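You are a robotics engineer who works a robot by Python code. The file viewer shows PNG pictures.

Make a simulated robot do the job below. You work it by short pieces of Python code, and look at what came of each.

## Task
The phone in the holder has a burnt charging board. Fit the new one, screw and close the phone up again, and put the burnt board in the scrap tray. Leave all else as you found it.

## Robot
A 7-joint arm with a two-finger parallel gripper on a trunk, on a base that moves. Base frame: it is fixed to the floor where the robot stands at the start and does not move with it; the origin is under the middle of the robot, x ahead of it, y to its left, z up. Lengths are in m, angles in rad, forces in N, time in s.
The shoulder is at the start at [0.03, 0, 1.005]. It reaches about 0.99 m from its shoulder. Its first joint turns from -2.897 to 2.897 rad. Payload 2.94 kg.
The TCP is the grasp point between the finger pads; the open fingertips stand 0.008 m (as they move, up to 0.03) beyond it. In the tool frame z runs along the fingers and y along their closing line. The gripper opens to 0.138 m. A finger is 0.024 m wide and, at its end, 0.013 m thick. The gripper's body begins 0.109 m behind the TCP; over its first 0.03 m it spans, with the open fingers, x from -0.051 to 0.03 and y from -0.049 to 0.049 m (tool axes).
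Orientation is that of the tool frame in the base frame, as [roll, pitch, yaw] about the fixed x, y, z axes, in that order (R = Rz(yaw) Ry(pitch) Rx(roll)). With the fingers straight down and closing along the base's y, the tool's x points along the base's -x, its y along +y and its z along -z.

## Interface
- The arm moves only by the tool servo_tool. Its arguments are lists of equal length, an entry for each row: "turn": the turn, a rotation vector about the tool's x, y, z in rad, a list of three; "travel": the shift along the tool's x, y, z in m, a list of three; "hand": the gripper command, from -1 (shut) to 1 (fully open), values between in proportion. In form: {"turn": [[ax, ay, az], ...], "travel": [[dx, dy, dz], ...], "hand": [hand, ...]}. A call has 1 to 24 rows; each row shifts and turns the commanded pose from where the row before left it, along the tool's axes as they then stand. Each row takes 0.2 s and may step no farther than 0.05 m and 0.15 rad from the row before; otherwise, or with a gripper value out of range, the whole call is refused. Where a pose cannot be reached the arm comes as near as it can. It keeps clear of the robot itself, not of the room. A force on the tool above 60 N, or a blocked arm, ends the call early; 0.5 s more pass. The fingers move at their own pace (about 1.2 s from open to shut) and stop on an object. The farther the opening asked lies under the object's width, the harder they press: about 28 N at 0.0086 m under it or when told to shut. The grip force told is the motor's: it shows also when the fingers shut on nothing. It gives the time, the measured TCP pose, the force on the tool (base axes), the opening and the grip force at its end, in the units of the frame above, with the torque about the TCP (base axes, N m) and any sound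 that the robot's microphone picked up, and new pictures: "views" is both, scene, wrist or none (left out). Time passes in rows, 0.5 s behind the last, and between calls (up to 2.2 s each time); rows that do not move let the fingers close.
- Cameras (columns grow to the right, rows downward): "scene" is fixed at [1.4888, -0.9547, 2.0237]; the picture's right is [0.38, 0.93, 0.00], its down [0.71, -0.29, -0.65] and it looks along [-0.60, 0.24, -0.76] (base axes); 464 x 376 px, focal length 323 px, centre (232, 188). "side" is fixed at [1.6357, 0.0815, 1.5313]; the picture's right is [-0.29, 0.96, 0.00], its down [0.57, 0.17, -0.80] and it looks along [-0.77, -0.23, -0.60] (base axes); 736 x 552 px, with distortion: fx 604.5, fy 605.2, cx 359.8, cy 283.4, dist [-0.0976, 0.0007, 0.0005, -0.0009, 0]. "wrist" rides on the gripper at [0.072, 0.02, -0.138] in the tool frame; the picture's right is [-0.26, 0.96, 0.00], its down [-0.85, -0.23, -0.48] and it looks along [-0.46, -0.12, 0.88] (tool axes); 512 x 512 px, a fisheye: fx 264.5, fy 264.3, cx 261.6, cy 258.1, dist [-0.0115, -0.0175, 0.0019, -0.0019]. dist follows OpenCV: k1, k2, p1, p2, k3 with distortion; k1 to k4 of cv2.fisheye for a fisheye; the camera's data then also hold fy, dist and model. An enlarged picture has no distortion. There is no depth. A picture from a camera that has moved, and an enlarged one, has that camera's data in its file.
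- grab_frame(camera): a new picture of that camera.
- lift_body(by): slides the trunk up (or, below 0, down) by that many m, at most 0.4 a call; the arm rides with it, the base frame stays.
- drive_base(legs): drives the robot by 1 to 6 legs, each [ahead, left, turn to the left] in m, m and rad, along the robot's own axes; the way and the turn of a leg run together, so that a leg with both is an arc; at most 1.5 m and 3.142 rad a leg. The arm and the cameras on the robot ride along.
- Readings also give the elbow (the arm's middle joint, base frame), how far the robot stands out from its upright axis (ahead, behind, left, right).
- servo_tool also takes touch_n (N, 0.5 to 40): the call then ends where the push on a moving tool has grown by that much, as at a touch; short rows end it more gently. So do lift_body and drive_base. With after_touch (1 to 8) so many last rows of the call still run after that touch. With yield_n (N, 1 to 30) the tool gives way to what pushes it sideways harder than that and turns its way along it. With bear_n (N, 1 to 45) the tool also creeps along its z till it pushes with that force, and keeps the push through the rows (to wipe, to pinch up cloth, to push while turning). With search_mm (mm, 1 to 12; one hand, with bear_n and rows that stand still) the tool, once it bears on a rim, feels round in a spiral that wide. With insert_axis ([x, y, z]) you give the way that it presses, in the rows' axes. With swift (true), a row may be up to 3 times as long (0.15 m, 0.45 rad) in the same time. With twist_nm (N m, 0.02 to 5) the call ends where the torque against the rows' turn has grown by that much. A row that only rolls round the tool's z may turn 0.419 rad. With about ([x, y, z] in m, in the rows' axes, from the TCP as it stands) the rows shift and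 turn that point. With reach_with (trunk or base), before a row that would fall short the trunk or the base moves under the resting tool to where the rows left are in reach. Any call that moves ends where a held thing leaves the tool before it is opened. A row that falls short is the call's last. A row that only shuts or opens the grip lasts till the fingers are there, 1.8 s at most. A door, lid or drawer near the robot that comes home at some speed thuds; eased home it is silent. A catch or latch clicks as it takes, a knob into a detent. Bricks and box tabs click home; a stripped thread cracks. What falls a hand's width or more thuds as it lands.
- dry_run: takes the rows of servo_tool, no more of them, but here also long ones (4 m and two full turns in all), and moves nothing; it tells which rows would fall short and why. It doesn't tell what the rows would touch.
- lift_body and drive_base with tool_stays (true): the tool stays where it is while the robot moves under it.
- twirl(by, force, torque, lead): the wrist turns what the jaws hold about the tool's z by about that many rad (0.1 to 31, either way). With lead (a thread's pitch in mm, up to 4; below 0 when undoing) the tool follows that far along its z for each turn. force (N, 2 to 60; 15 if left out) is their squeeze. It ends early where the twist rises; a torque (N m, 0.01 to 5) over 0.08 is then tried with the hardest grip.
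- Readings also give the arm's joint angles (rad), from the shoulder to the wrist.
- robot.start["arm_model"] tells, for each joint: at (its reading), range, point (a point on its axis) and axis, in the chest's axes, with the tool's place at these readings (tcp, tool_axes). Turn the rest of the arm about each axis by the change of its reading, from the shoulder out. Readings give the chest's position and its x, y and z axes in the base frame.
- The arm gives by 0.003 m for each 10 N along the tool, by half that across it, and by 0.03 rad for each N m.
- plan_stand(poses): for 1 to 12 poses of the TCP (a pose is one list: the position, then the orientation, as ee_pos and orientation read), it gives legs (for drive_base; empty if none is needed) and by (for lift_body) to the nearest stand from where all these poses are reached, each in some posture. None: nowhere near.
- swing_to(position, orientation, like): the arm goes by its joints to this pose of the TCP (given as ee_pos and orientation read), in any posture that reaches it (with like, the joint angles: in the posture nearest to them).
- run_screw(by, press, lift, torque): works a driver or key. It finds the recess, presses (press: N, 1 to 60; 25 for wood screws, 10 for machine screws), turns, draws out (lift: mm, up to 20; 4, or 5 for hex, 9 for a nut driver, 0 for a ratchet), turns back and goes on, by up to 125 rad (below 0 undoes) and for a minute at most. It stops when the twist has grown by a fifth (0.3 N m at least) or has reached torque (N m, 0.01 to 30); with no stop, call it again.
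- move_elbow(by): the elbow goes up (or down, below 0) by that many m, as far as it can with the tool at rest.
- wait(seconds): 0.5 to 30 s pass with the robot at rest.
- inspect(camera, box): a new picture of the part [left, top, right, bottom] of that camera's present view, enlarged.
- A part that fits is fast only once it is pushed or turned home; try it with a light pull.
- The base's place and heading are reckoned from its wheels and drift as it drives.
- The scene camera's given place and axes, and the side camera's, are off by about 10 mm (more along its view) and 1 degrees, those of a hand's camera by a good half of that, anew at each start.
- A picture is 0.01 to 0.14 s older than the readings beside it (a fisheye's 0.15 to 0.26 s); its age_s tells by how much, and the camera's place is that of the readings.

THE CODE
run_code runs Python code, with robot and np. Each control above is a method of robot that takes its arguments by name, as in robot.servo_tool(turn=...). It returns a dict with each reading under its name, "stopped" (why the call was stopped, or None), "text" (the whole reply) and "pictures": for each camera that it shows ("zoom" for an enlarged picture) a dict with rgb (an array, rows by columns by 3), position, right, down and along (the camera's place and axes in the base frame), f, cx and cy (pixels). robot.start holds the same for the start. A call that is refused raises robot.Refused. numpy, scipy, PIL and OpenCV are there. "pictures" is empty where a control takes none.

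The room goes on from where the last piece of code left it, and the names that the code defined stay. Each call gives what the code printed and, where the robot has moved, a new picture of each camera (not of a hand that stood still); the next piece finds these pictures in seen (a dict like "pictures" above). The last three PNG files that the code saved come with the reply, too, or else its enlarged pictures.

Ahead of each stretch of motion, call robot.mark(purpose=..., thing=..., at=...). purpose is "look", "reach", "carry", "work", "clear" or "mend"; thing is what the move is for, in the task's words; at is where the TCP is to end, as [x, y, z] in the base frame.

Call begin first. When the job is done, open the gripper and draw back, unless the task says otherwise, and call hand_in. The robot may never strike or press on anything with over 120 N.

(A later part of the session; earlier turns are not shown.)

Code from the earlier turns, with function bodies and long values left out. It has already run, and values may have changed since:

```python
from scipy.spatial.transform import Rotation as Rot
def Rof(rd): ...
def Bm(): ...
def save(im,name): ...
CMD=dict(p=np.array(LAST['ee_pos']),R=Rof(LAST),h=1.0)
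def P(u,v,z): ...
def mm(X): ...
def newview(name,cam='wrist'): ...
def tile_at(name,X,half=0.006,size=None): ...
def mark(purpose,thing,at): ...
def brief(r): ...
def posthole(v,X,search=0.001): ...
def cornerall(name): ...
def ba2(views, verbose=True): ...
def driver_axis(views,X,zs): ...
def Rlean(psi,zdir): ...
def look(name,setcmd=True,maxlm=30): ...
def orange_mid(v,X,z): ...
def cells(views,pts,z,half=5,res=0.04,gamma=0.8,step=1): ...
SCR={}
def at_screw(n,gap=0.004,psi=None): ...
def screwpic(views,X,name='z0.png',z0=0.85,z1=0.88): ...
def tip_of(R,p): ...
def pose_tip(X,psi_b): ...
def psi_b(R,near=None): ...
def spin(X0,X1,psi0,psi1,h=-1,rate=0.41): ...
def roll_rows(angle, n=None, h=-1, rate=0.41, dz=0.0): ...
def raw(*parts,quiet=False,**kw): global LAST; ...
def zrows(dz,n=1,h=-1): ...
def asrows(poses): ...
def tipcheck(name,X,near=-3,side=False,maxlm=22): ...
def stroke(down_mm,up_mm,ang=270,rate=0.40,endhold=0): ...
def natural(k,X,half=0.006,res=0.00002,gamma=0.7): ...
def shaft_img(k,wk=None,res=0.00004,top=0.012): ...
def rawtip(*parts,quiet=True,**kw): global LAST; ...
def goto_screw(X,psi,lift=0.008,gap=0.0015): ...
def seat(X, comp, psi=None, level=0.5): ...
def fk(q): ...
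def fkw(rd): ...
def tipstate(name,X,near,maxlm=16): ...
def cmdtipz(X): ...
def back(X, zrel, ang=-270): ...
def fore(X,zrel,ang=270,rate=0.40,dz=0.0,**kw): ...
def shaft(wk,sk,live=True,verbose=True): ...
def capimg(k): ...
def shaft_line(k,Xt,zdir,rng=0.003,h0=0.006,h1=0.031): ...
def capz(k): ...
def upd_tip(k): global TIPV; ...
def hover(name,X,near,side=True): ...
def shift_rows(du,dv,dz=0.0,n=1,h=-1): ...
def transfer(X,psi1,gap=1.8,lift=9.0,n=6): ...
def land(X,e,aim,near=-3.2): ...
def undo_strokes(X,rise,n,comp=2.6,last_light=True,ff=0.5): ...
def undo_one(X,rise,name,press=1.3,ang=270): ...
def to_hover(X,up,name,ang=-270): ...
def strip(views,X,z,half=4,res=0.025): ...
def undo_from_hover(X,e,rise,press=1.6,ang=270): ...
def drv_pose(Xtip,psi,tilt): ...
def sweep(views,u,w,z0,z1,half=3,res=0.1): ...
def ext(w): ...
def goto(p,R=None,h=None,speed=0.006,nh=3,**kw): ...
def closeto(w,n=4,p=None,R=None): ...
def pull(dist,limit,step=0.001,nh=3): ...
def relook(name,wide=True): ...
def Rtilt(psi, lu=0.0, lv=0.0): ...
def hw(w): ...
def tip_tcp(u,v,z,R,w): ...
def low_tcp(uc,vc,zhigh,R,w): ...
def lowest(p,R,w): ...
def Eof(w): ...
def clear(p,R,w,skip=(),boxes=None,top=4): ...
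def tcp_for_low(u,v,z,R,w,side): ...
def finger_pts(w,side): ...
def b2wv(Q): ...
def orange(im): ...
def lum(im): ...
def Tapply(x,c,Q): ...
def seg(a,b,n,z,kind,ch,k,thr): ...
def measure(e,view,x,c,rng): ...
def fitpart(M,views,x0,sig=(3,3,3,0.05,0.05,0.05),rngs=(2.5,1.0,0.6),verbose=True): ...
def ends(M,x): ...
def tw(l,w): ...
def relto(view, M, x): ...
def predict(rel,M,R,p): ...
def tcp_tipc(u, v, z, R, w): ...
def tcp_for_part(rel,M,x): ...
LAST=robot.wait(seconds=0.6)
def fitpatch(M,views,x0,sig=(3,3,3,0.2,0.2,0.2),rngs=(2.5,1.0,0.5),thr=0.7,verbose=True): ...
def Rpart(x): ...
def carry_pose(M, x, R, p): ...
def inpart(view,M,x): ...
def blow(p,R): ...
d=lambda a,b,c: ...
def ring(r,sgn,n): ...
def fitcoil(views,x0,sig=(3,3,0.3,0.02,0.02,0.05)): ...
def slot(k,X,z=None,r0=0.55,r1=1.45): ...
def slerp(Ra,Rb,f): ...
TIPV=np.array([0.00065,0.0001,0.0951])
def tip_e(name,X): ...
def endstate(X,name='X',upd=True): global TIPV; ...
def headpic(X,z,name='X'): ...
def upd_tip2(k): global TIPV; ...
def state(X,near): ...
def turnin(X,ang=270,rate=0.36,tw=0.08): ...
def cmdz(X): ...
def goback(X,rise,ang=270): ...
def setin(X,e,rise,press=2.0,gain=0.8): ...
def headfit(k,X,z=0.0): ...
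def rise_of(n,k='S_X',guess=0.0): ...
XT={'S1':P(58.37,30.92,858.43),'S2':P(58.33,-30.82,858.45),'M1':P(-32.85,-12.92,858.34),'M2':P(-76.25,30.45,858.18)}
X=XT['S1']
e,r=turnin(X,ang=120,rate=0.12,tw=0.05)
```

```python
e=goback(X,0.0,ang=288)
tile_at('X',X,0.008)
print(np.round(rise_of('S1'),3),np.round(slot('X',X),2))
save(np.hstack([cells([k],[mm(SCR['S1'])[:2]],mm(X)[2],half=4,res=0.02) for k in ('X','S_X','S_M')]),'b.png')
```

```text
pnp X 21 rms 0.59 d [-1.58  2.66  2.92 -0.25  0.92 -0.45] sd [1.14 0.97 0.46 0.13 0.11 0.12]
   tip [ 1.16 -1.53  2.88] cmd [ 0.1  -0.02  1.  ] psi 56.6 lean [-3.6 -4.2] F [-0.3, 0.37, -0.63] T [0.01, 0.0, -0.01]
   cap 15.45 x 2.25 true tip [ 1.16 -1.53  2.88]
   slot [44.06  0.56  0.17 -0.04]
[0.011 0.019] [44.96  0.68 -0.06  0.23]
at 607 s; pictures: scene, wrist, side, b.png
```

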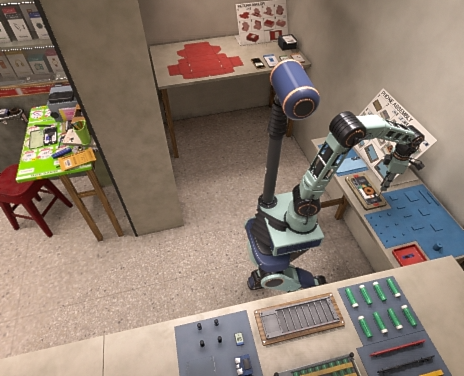

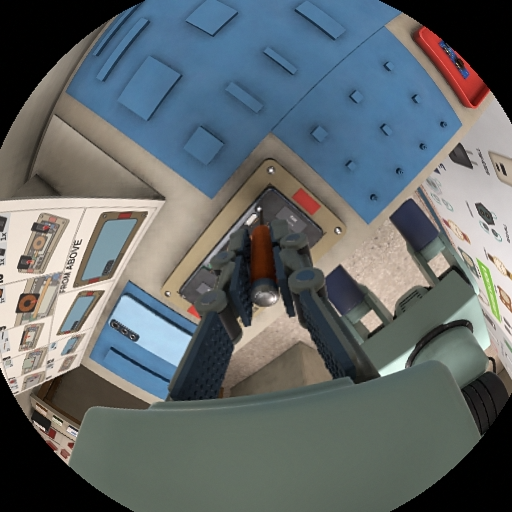

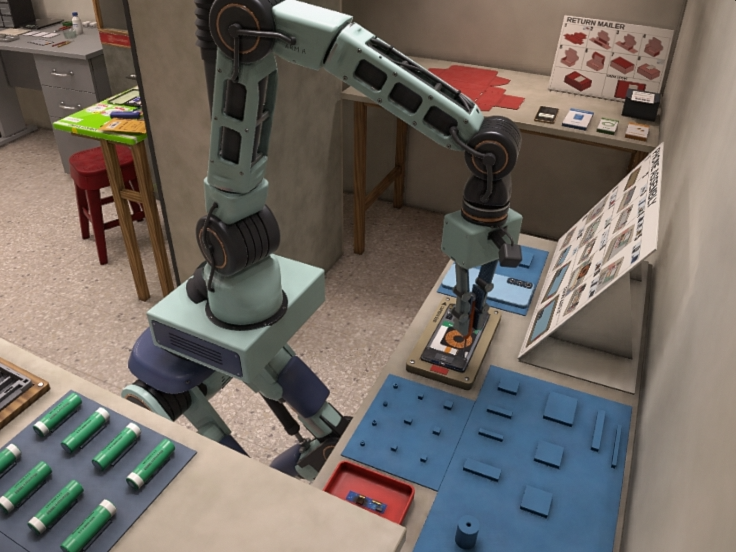

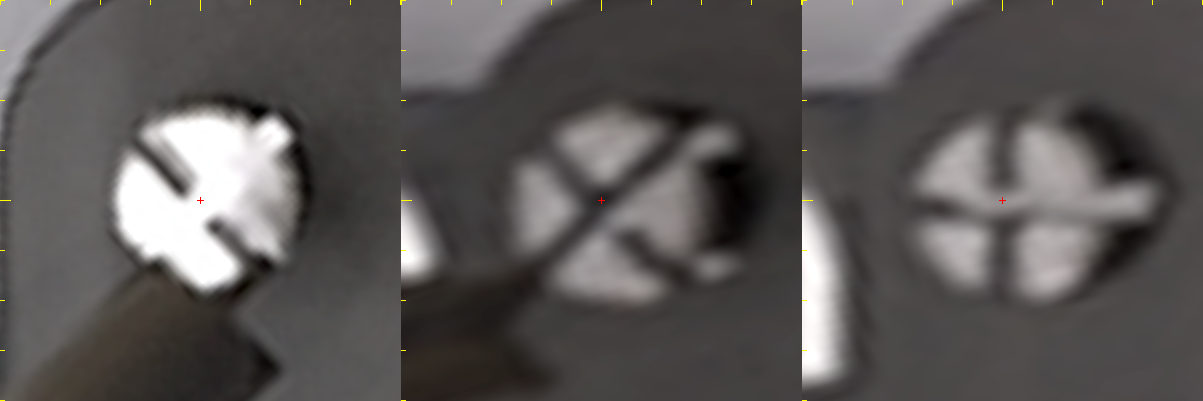

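```python
def ramp(du,dv,dz,n,ang=0.0):
    r=shift_rows(du,dv,dz,n=n)
    if ang: r['turn']=[[0,0,-np.radians(ang)/n]]*n
    return r
def fine(X,near=0.9,pic=None):
    tipstate('X',X,near,maxlm=30);c=upd_tip2('X');e=tip_e('X',X)
    print('   cap %.2f true tip'%c,np.round(e,2),'enc',np.round((tip_of(Rof(LAST),np.array(LAST['ee_pos']))-X)@Bm()*1000,2))
    newview('S_X','side')
    if pic: save(np.hstack([shaft_img('X'),shaft_img('S_X','X')]),pic)
    return e
rawtip(ramp(-0.3,0.4,-1.6,3,ang=-6),ramp(-0.55,0.7,-1.2,5),zrows(0,3))
e=fine(X,pic='a.png')
```

```text
pnp X 32 rms 0.64 d [-2.17 -0.81  3.77 -0.58  0.63  0.28] sd [0.65 0.62 0.26 0.09 0.07 0.06]
   tip [ 0.11  0.76 -0.38] cmd [-0.66  1.14 -1.8 ] psi 50.7 lean [-1.  -5.2] F [-0.17, -0.14, -0.1] T [0.01, 0.0, 0.0]
   cap 15.45 true tip [ 0.11  0.76 -0.38] enc [ 0.34  0.07 -0.64]
X e1 in tool [ 0.257 -0.966  0.   ] view dir deg -143.6 slope 2.99
S_X e1 in tool [ 0.643 -0.766  0.   ] view dir deg -169.1 slope 0.9
at 609 s; pictures: scene, wrist, side, a.png
```

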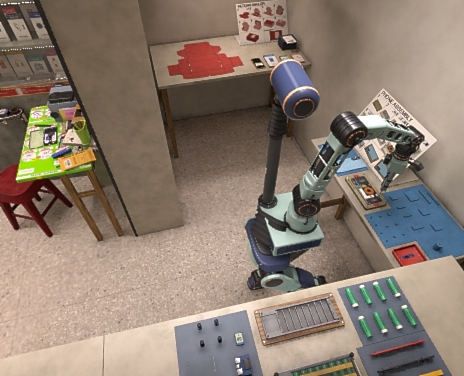

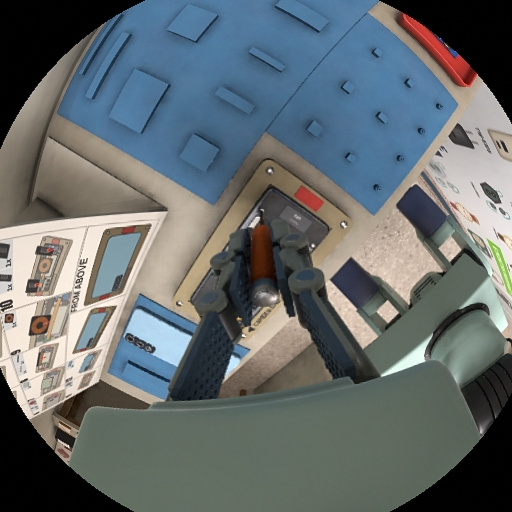

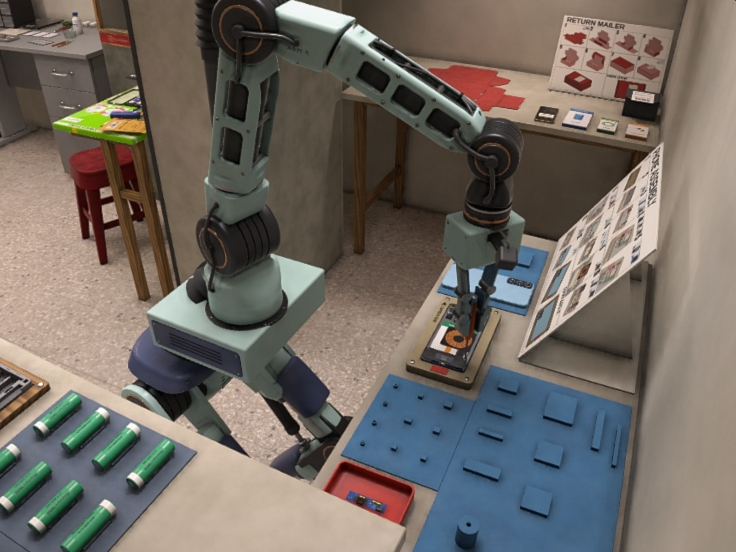

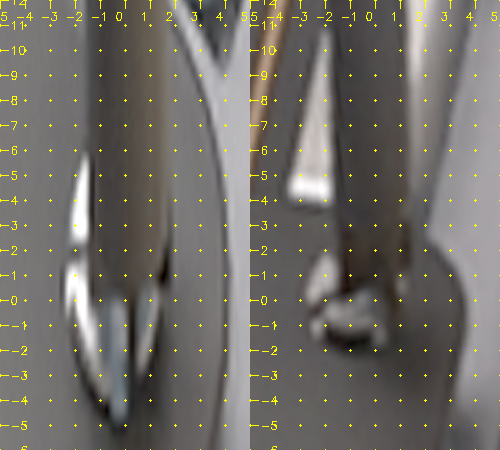

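```python
rawtip(ramp(0,-0.15,-0.7,2),ramp(-0.18,-1.15,-0.2,7),zrows(0,3))
e=fine(X,pic='a.png')
```

```text
pnp X 32 rms 0.62 d [-1.34  0.31  3.45 -1.3  -0.21 -0.04] sd [0.66 0.62 0.26 0.09 0.07 0.06]
   tip [-0.14 -0.13 -0.49] cmd [-0.84 -0.16 -2.7 ] psi 50.7 lean [-1.1 -4.9] F [0.18, 0.01, -0.3] T [0.01, -0.01, -0.01]
   cap 15.45 true tip [-0.14 -0.13 -0.49] enc [ 1.18  0.5  -0.34]
X e1 in tool [ 0.257 -0.966 -0.   ] view dir deg -143.7 slope 2.99
S_X e1 in tool [ 0.642 -0.767  0.   ] view dir deg -169.0 slope 0.9
at 612 s; pictures: scene, wrist, side, a.png
```

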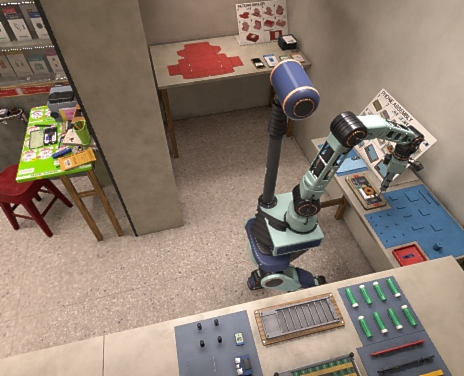

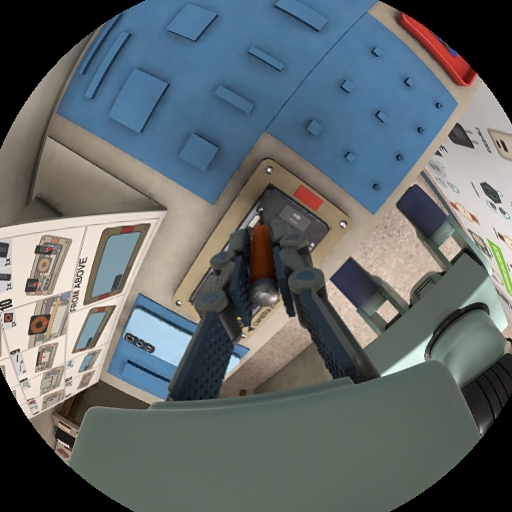

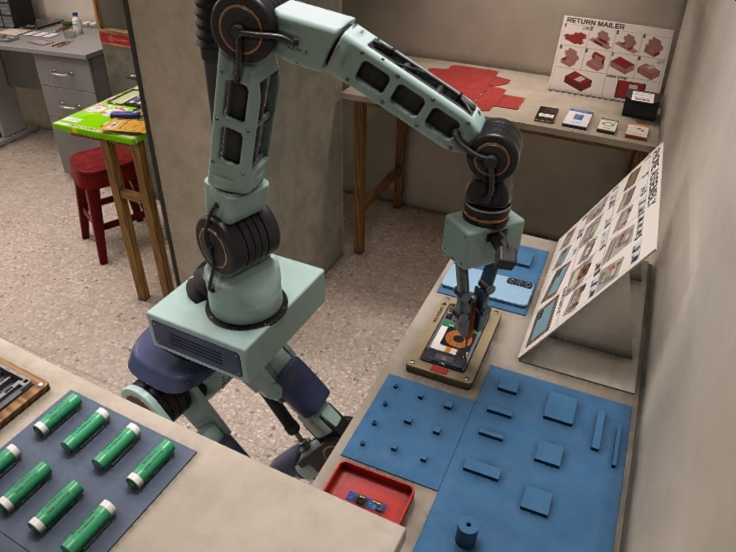

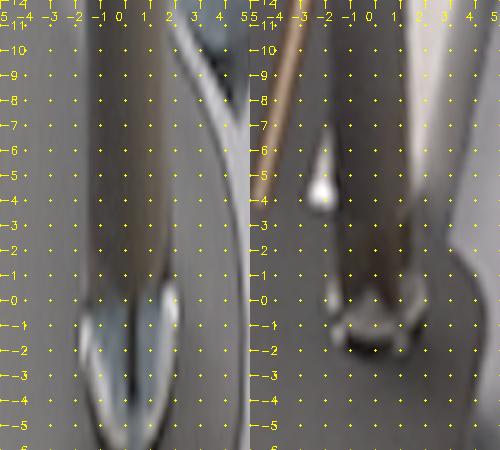

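```python
rawtip(ramp(0.05,0.1,-2.2,4),zrows(0,3))
e=fine(X,pic='a.png')
```

```text
pnp X 32 rms 0.55 d [-1.36  0.42  1.91 -0.72  0.21  0.13] sd [0.65 0.61 0.25 0.08 0.07 0.06]
   tip [ 0.1  -0.03 -1.61] cmd [-0.79 -0.06 -4.9 ] psi 50.7 lean [-3.6 -3. ] F [-0.69, 0.69, 2.63] T [0.06, 0.09, 0.01]
   cap 15.40 true tip [ 0.08 -0.05 -1.61] enc [ 0.96 -0.04 -1.54]
X e1 in tool [ 0.257 -0.966  0.   ] view dir deg -144.2 slope 2.98
S_X e1 in tool [ 0.64  -0.768 -0.   ] view dir deg -169.0 slope 0.91
at 613 s; pictures: scene, wrist, side, a.png
```

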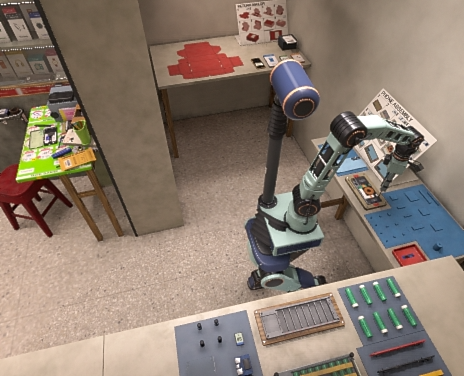

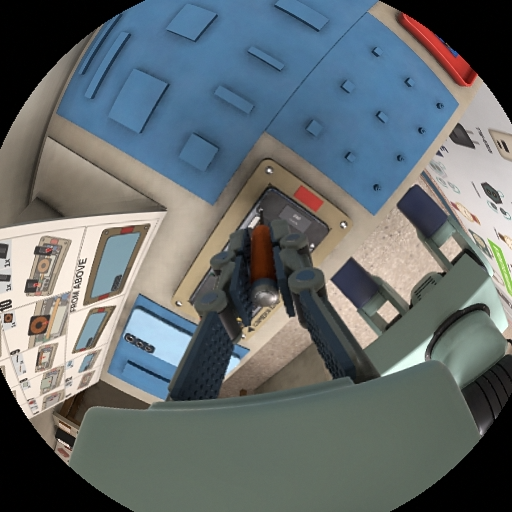

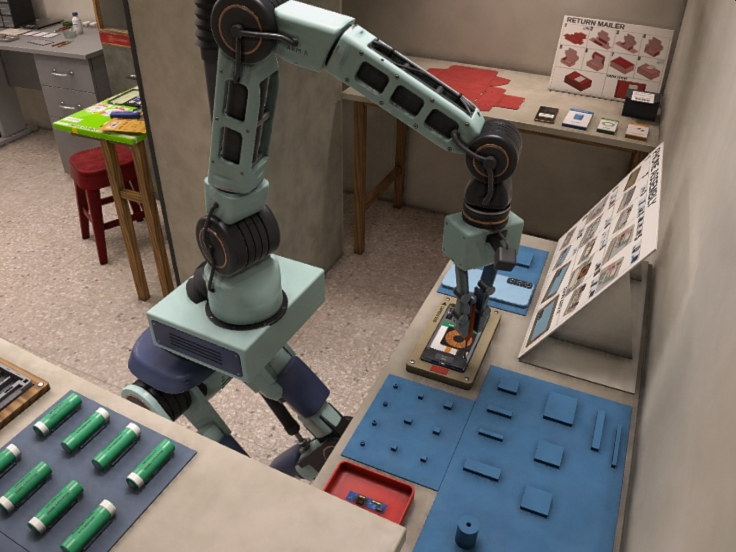

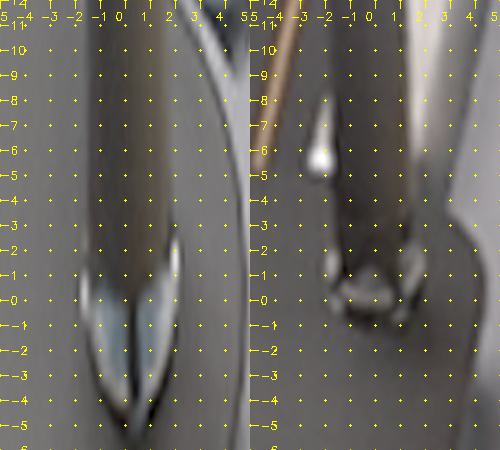

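```python
mark('work','screw of the SUB plate',CMD['p'])
rawtip(zrows(0.0008,1))
r=rawtip(roll_rows(np.radians(-46),n=16),zrows(0,3),twist_nm=0.05,quiet=False)
e=fine(X,pic='a.png')
print(r['text'][-500:])
```

```text
t 614.7 b [ 58.   29.3 952.1] F [-0.2, -0.6, 0.6] T [0.02, -0.06, 0.07] w 0.0161 ff 27.7 q [0.255, 0.127, 0.382, 1.944, -0.047, 1.08, -2.258] chest z 1.005 stop stopped in row 4: the torque grew by the amount asked; the commanded pose is now the measured one
 pnp X 33 rms 0.59 d [-3.73 -0.11  2.79 -1.33  0.27 -0.21] sd [0.65 0.61 0.26 0.08 0.07 0.06]
   tip [ 0.06 -0.03 -1.52] cmd [ 0.8  -0.11 -1.44] psi 45.4 lean [-4.9 -2.1] F [-0.2, -0.6, 0.6] T [0.02, -0.06, 0.07]
   cap 15.35 true tip [ 0.03 -0.06 -1.52] enc [ 0.77 -0.13 -1.44]
X e1 in tool [ 0.257 -0.966 -0.   ] view dir deg -149.6 slope 2.97
S_X e1 in tool [ 0.566 -0.824 -0.   ] view dir deg -169.0 slope 0.9
t angles: [0.255, 0.127, 0.382, 1.944, -0.047, 1.08, -2.258]
elbow: [0.8875, -0.2875, 1.3552]
joints allow a turn about the tool's z of: [5.236, -0.698]
trunk travel left (down, up): [-0.226, 0.228]
robot x, y, heading: [0.8568, -0.3934, 1.373]
stands out: [0.489, 0.283, 0.283, 0.283]
chest position: [0.8558, -0.392, 1.005]
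chest axes: [[0.1934, 0.9811, 0.0], [-0.9811, 0.1934, 0.0], [0.0, 0.0, 1.0]]
stopped in row 4: the torque grew by the amount asked; the commanded pose is now the measured one
at 615 s; pictures: scene, wrist, side, a.png
```

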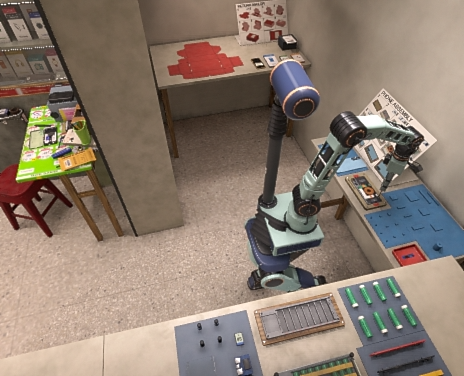

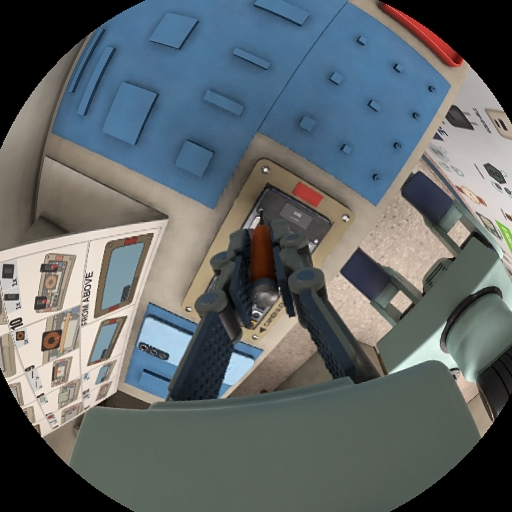

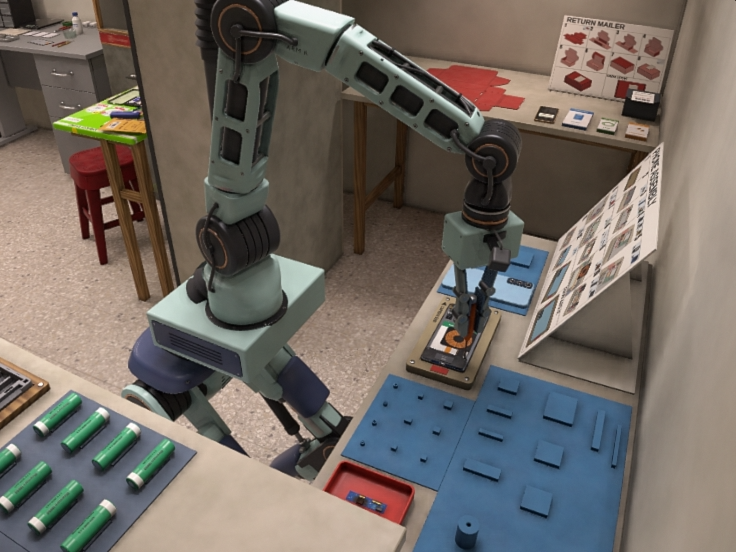

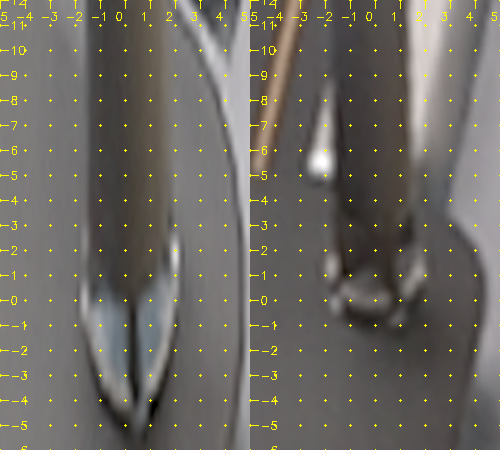

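```python
r=rawtip(zrows(0.0018,2),zrows(0,1),quiet=False)
r=rawtip(roll_rows(np.radians(-9),n=15),zrows(0,3),twist_nm=0.04,quiet=False)
e=fine(X,pic='a.png')
```

```text
t 615.3 b [ 58.   29.3 952. ] F [-0.6, -0.5, 5.1] T [0.0, 0.01, 0.09] w 0.0161 ff 27.8 q [0.253, 0.127, 0.382, 1.944, -0.049, 1.079, -2.257] chest z 1.0058 stop 
t 616.5 b [ 57.9  29.3 952. ] F [0.5, 0.8, -0.2] T [0.04, 0.01, 0.11] w 0.0161 ff 28.1 q [0.251, 0.126, 0.38, 1.946, -0.047, 1.079, -2.232] chest z 1.0056 stop stopped in row 4: the torque grew by the amount asked; the commanded pose is now the measured one
 pnp X 32 rms 0.57 d [-2.87 -0.94  2.47 -0.51  0.64  0.37] sd [0.65 0.61 0.26 0.08 0.07 0.06]
   tip [ 0.01 -0.03 -1.52] cmd [ 0.71 -0.04 -1.54] psi 44.0 lean [-3.7 -0.8] F [0.5, 0.8, -0.2] T [0.04, 0.01, 0.11]
   cap 15.30 true tip [-0.01 -0.06 -1.52] enc [ 0.69 -0.07 -1.54]
X e1 in tool [ 0.257 -0.966  0.   ] view dir deg -151.1 slope 2.99
S_X e1 in tool [ 0.545 -0.839 -0.   ] view dir deg -169.0 slope 0.9
at 617 s; pictures: scene, wrist, side, a.png
```

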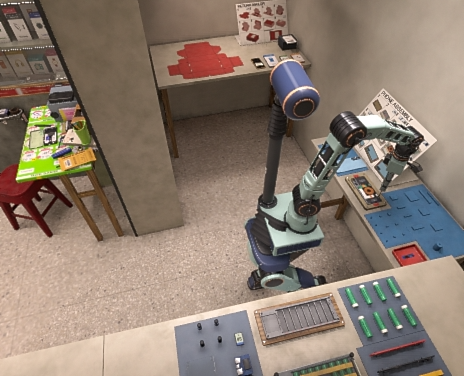

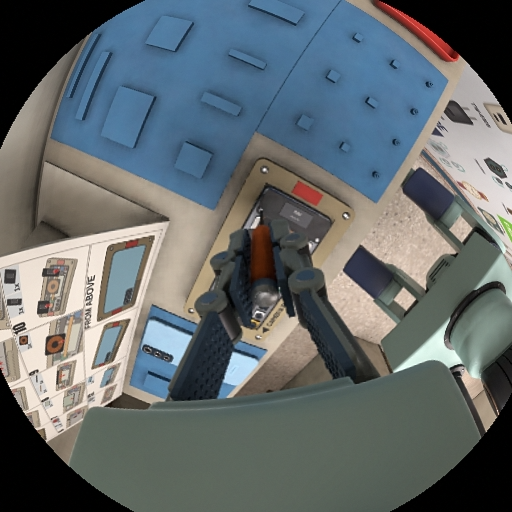

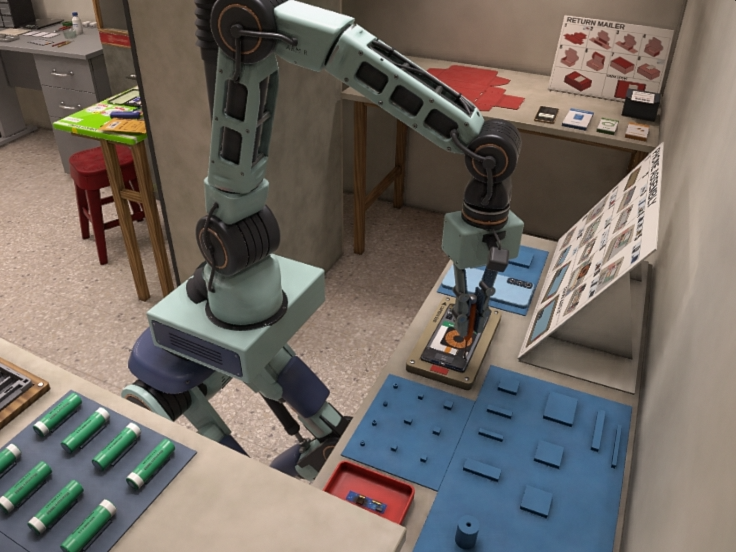

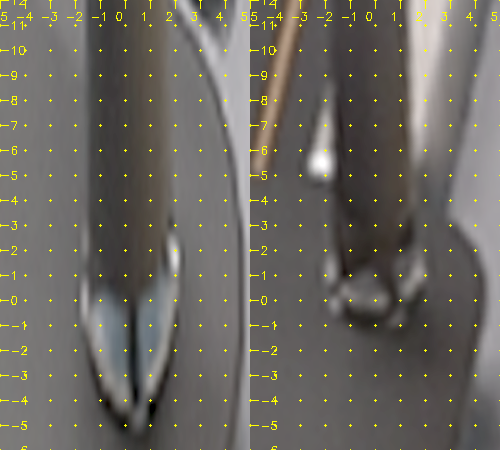

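```python
mark('clear','screw of the SUB plate',CMD['p']+d(0,0,5))
r=rawtip(roll_rows(np.radians(3.0),n=1),zrows(0,2),quiet=False)
r=rawtip(roll_rows(np.radians(2.5),n=1),zrows(-0.0045,2),zrows(0,3),quiet=False)
e=fine(X)
for k in ('X','S_X'): tile_at(k,X,0.008)
print(np.round(rise_of('S1'),3),np.round(slot('S_X',X),2),np.round(slot('X',X),2))
save(np.hstack([cells([k],[mm(SCR['S1'])[:2]],mm(X)[2],half=4,res=0.02) for k in ('X','S_X','S_M')]),'b.png')
```

```text
t 617.2 b [ 58.1  29.2 952.1] F [-0.3, -0.1, 0.3] T [-0.01, 0.04, 0.07] w 0.0161 ff 28.3 q [0.255, 0.126, 0.384, 1.944, -0.049, 1.079, -2.279] chest z 1.0057 stop 
    mean force : [-0.08, 0.16, -0.11]
t 618.5 b [ 57.3  29.  957. ] F [0.6, -0.4, 0.3] T [0.01, 0.01, -0.01] w 0.0161 ff 27.5 q [0.258, 0.12, 0.386, 1.937, -0.045, 1.091, -2.325] chest z 1.0057 stop 
    mean force : [0.12, -0.19, -0.33]
 pnp X 32 rms 0.55 d [-1.25  0.18  3.59 -0.38  0.71 -0.07] sd [0.67 0.63 0.26 0.09 0.08 0.06]
   tip [-0.    0.08  2.96] cmd [ 0.71 -0.07  2.96] psi 49.2 lean [-4.2 -0.3] F [0.12, -0.19, -0.33] T [0.01, 0.01, -0.01]
   cap 15.30 true tip [-0.    0.08  2.96] enc [ 0.02 -0.26  3.47]
[-0.007  0.036] [44.94  0.54  0.14 -0.1 ] [39.87  0.5   0.12  0.2 ]
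at 619 s; pictures: scene, wrist, side, b.png
```

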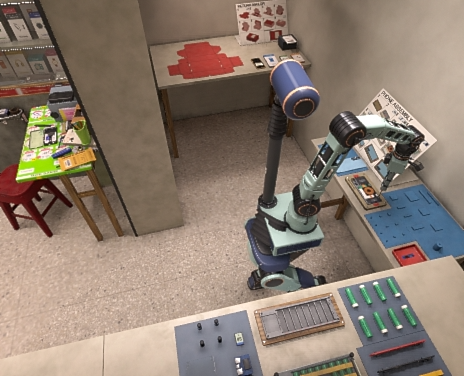

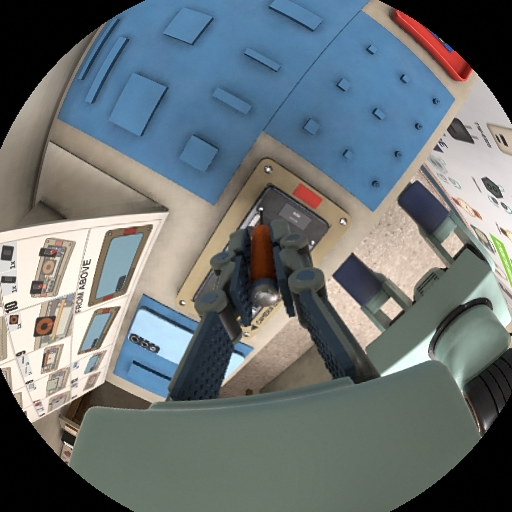

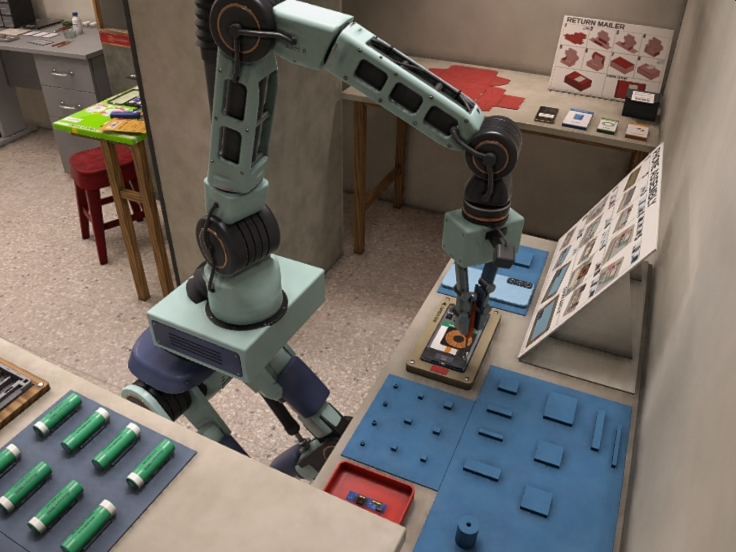

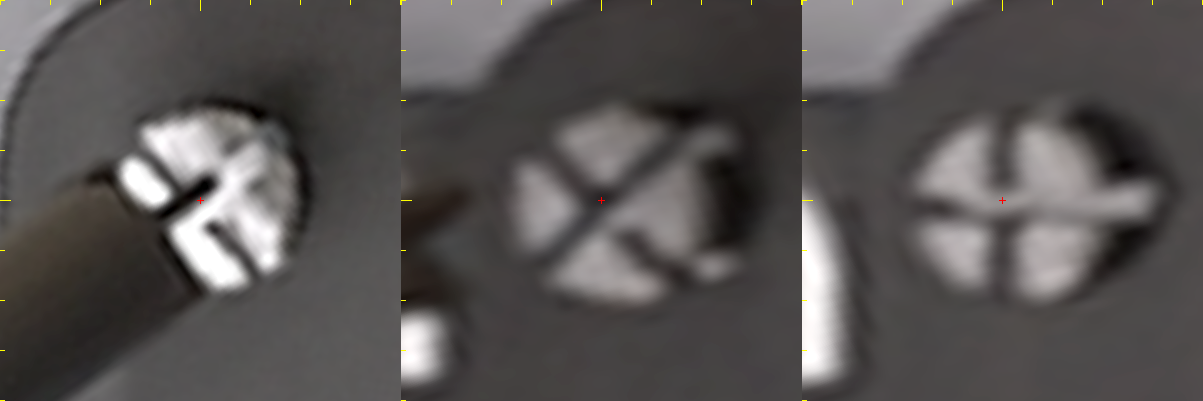

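```python
def moveto(X0,X1,e0,ztip,dang,lift=6.5,n=7):
    # from a hover over X0 (true tip e0) to ztip over X1, turning by dang on the way
    dv=(X1-X0)@Bm()*1000-np.r_[e0[:2],0];top=max(lift,e0[2]);dz1=top-e0[2];dz2=ztip+dv[2]-top
    w=np.sin(np.pi*(np.arange(n)+0.5)/n);w/=w.sum();zz=np.zeros(n);zz[:2]=dz1/2
    st=np.sign(dang)*min(0.14,abs(np.radians(dang))/n);R=CMD['R'].copy();T=[];U=[]
    w=np.r_[0.02,w[1:]];w/=w.sum()
    for i in range(n):
        T.append([float(x) for x in R.T@(Bm()@np.array([dv[0]*w[i],dv[1]*w[i],zz[i]])/1000)]);U.append([0,0,-float(st)]);R=R@Rot.from_rotvec(U[-1]).as_matrix()
    rest=np.radians(dang)-n*st
    return rawtip(dict(turn=U,travel=T,hand=[-1]*n),*([roll_rows(rest)] if abs(rest)>1e-3 else []),zrows(-dz2/1000,3),zrows(0,3))
def survey(n,guess,near=0.9,pic=True):
    X=XT[n];e=fine(X,near)
    for k in ('X','S_X'): tile_at(k,X,0.008)
    try: ri=rise_of(n,'S_X',guess);sl=slot('S_X',X,mm(X)[2]+guess)
    except Exception as ex: ri=(np.nan,np.nan);sl=(np.nan,0)
    print('   %s rise %.2f side %.2f slot %.1f (q %.2f)'%(n,ri[0],ri[1],sl[0]%90,sl[1]))
    if pic:
        a=np.hstack([shaft_img('X'),shaft_img('S_X','X')]);b=np.hstack([cells([k],[mm(X)[:2]],mm(X)[2]+guess,half=4,res=0.032) for k in ('X','S_X')])
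        W_=max(a.shape[1],b.shape[1]);pad=lambda i:np.pad(i,((0,0),(0,W_-i.shape[1]),(0,0)));save(np.vstack([pad(a),pad(b)]),'a.png')
    return e,ri[0],sl[0]%90
X=XT['S2'];mark('work','second screw of the SUB plate',X-CMD['R']@TIPV)
moveto(XT['S1'],X,e,2.4,15.2)
e,ri,sl=survey('S2',1.0)
```

```text
pnp X 34 rms 0.72 d [-1.45  0.18  2.19 -0.81  0.33 -0.1 ] sd [0.68 0.57 0.21 0.08 0.08 0.08]
   tip [-0.07 -0.13  2.08] cmd [ 0.69 -0.14  2.41] psi 64.8 lean [-6.8 -3.2] F [0.22, 0.02, -0.13] T [-0.01, 0.0, -0.01]
   cap 15.25 true tip [-0.08 -0.16  2.08] enc [0.81 0.03 2.04]
   S2 rise 0.97 side -0.02 slot 68.8 (q 0.17)
X e1 in tool [ 0.257 -0.967 -0.   ] view dir deg -130.6 slope 2.95
S_X e1 in tool [ 0.758 -0.653  0.   ] view dir deg -164.4 slope 0.88
at 621 s; pictures: scene, wrist, side, a.png
```

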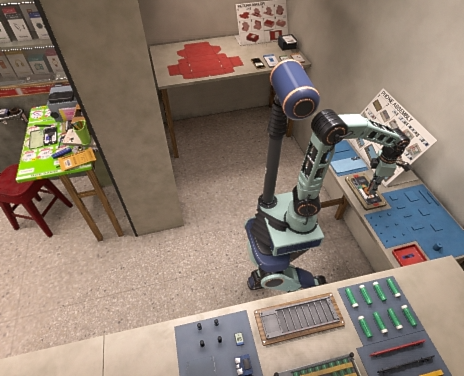

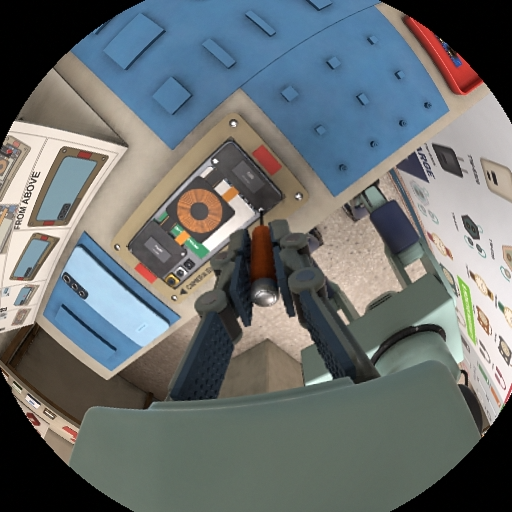

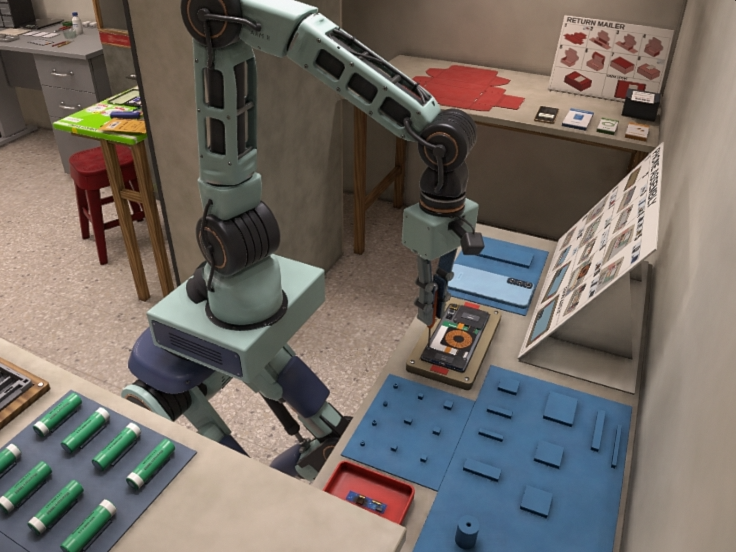

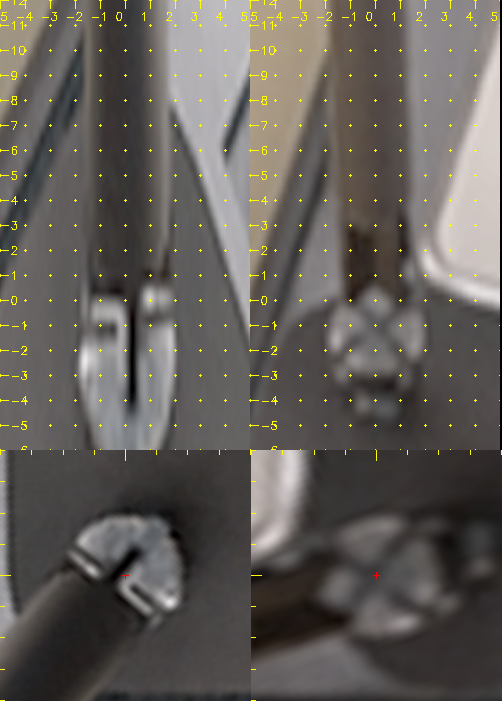

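```python
def landon(X,e,rise,press=1.2,gain=0.6,inslot=False,dang=0.0,n=4):
    dz=e[2]-(rise-(1.55 if inslot else 0.6))+press
    rawtip(ramp(-gain*e[0],-gain*e[1],-0.35*dz,2,ang=dang),ramp(0,0,-0.65*dz,n-1),zrows(0,3))
    return fine(X)
e=landon(X,e,1.05,inslot=True,press=1.1)
if np.hypot(e[0],e[1])<0.8: e,r=turnin(X,ang=290)
```

```text
pnp X 34 rms 0.73 d [-1.06 -1.33  2.35 -0.16  0.27 -0.12] sd [0.68 0.57 0.21 0.08 0.08 0.08]
   tip [0.34 0.42 0.31] cmd [ 0.73 -0.08 -1.27] psi 64.8 lean [-7.9 -2.1] F [-0.67, 0.06, 4.71] T [0.01, 0.02, -0.03]
   cap 15.20 true tip [0.32 0.39 0.31] enc [0.45 0.5  0.24]
 pnp X 23 rms 0.76 d [ 0.76 -2.11  2.53 -1.35  0.5  -0.38] sd [1.28 0.84 0.24 0.11 0.15 0.11]
   tip [ 0.81 -0.6  -0.92] cmd [ 0.71 -0.11 -1.56] psi -225.5 lean [-4.3 -3.8] F [0.03, -1.9, 2.88] T [-0.11, 0.0, -0.01]
   cap 16.75 x 3.16 true tip [ 0.05  0.18 -0.92]
   in-slot [ 3.07 -0.06 94.18]
at 627 s; pictures: scene, wrist, side, 5468_zoom.png, 5469_zoom.png, 5470_zoom.png
```

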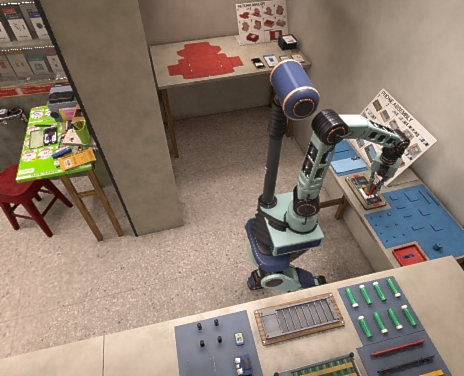

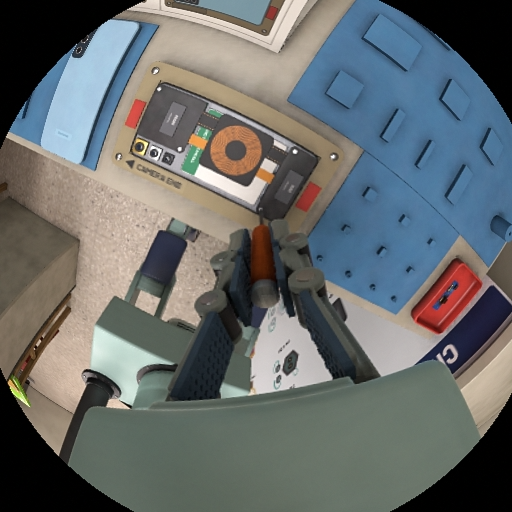

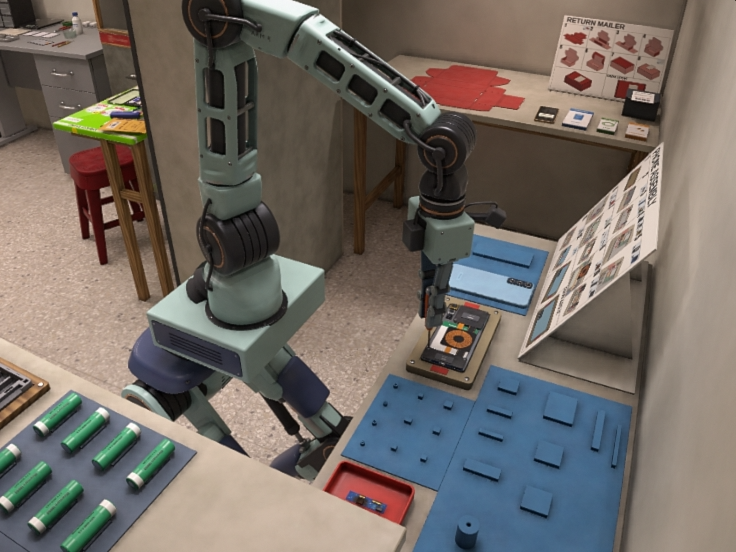

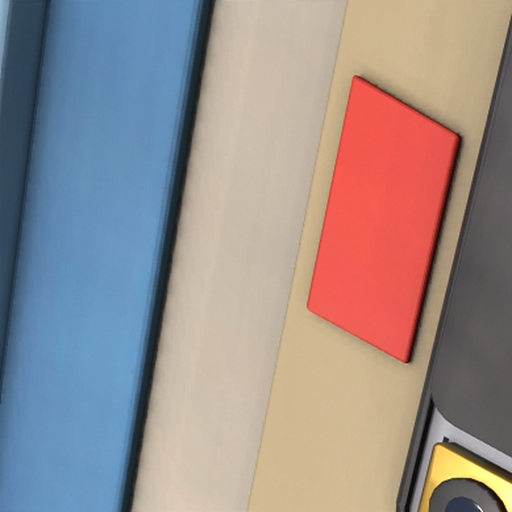

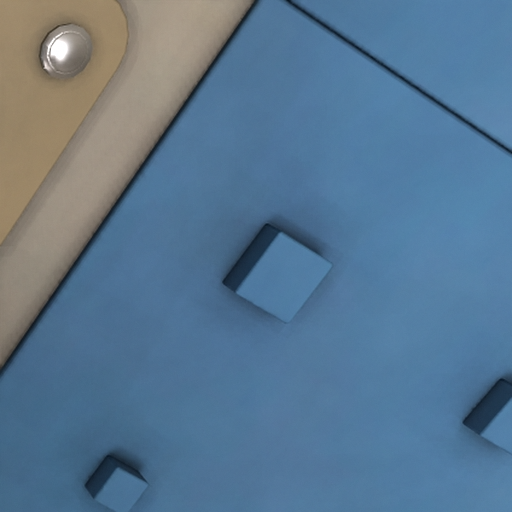

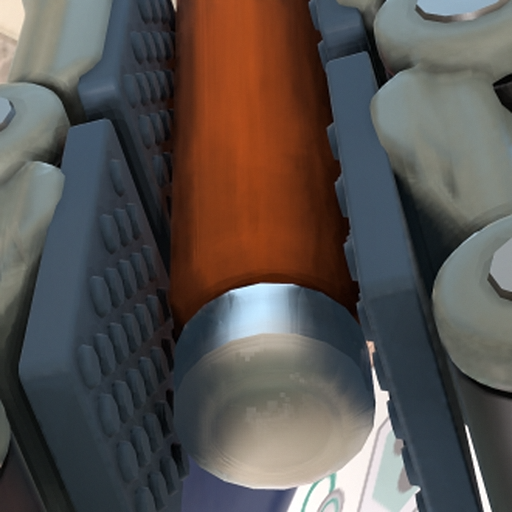

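```python
AX=np.array([0.0008,-0.0005,0.0])
def backup(e,rise,ang):
    F=LAST.get('mean force',LAST['wrist_force'])[2]
    up=(rise+1.6)-e[2]+max(F,0)/3.0
    return rawtip(zrows(-up/1000,2),roll_rows(np.radians(ang)),zrows(0,3))
backup(e,0.7,273)
e,ri,sl=survey('S2',0.7)
```

```text
pnp X 33 rms 0.69 d [-2.51  0.3   1.25 -0.98  0.85 -0.08] sd [0.75 0.63 0.24 0.09 0.09 0.09]
   tip [0.78 1.98 2.93] cmd [-0.03  0.66  2.63] psi 47.6 lean [-3.9 -1.2] F [-0.53, -0.22, -0.25] T [0.01, -0.01, -0.02]
   cap 16.60 true tip [0.71 1.9  2.93] enc [1.39 1.47 3.45]
   S2 rise 0.78 side -0.01 slot 34.9 (q 0.57)
X e1 in tool [ 0.26  -0.966 -0.   ] view dir deg -147.7 slope 3.02
S_X e1 in tool [ 0.531 -0.847  0.   ] view dir deg -164.5 slope 0.88
at 630 s; pictures: scene, wrist, side, a.png
```

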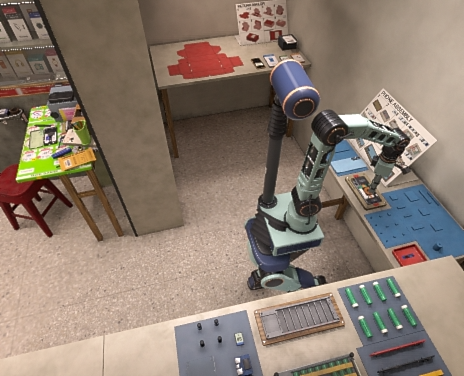

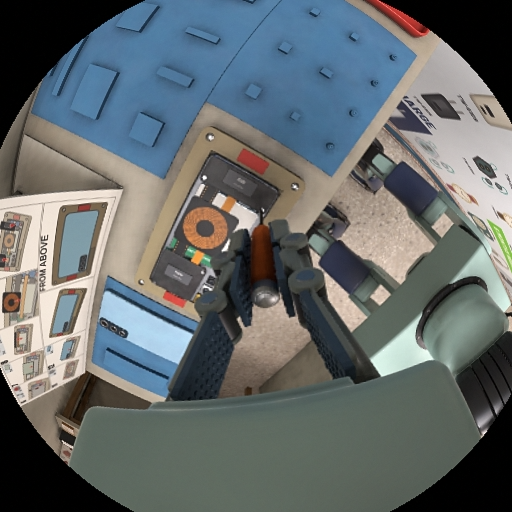

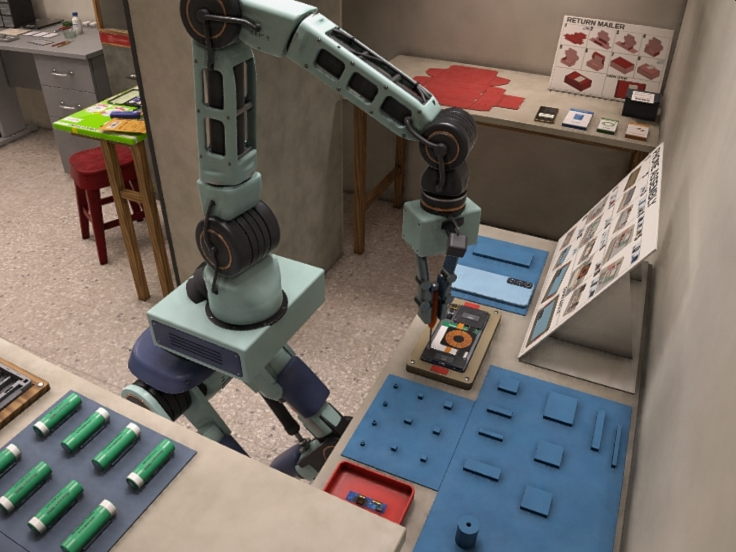

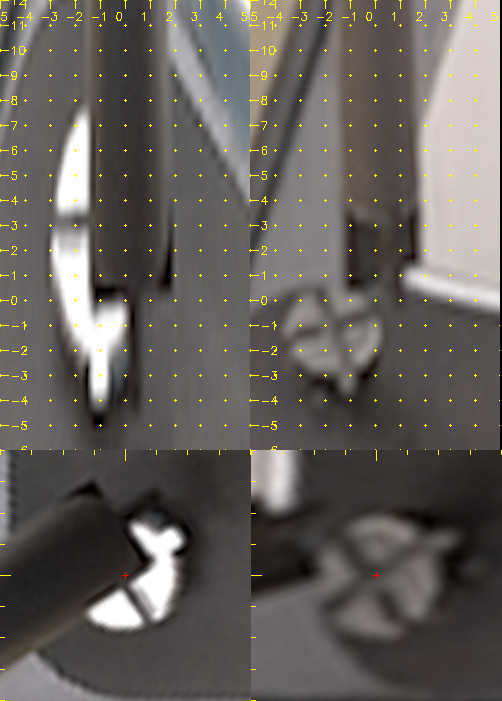

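```python
e=landon(X,e,0.75,inslot=False,press=1.5,gain=0.85,dang=-1.5)
if np.hypot(e[0],e[1])<1.0:
    e,r=turnin(X,ang=270)
    backup(e,0.5,270)
    e,ri,sl=survey('S2',0.5)
```

```text
pnp X 33 rms 0.73 d [-2.35 -0.13  0.97 -0.7   1.32 -0.1 ] sd [0.73 0.61 0.24 0.09 0.09 0.09]
   tip [-0.22  0.68  0.08] cmd [-0.71 -1.03 -1.65] psi 46.3 lean [-7.1  2.6] F [-1.03, -0.12, 5.04] T [0.0, 0.11, -0.01]
   cap 16.50 true tip [-0.27  0.63  0.08] enc [ 0.62 -0.03  0.25]
 pnp X 21 rms 0.74 d [ 0.12 -1.94  3.18 -0.54  1.04 -0.67] sd [1.38 0.99 0.27 0.12 0.16 0.13]
   tip [-0.48 -0.35 -0.09] cmd [-0.76 -1.08 -1.91] psi -224.1 lean [-1.5  8.1] F [0.01, 0.5, 2.42] T [0.06, -0.01, 0.0]
   cap 16.45 x 2.95 true tip [-0.46 -0.38 -0.09]
   in-slot [ 2.89  0.69 95.02]
 pnp X 33 rms 0.83 d [-1.33  0.16  5.33 -1.22  0.44  1.02] sd [0.74 0.61 0.24 0.09 0.09 0.09]
   tip [ 0.06 -0.3   0.98] cmd [-0.72 -1.11  1.08] psi 46.1 lean [-2.8 -1.5] F [-0.19, 0.1, -0.48] T [-0.03, -0.02, 0.02]
   cap 16.50 true tip [ 0.08 -0.27  0.98] enc [ 2.05 -0.7  -0.16]
   S2 rise 0.65 side -0.01 slot 14.8 (q 0.27)
X e1 in tool [ 0.259 -0.966 -0.   ] view dir deg -148.9 slope 3.02
S_X e1 in tool [ 0.508 -0.861  0.   ] view dir deg -164.4 slope 0.88
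at 639 s; pictures: scene, wrist, side, a.png
```

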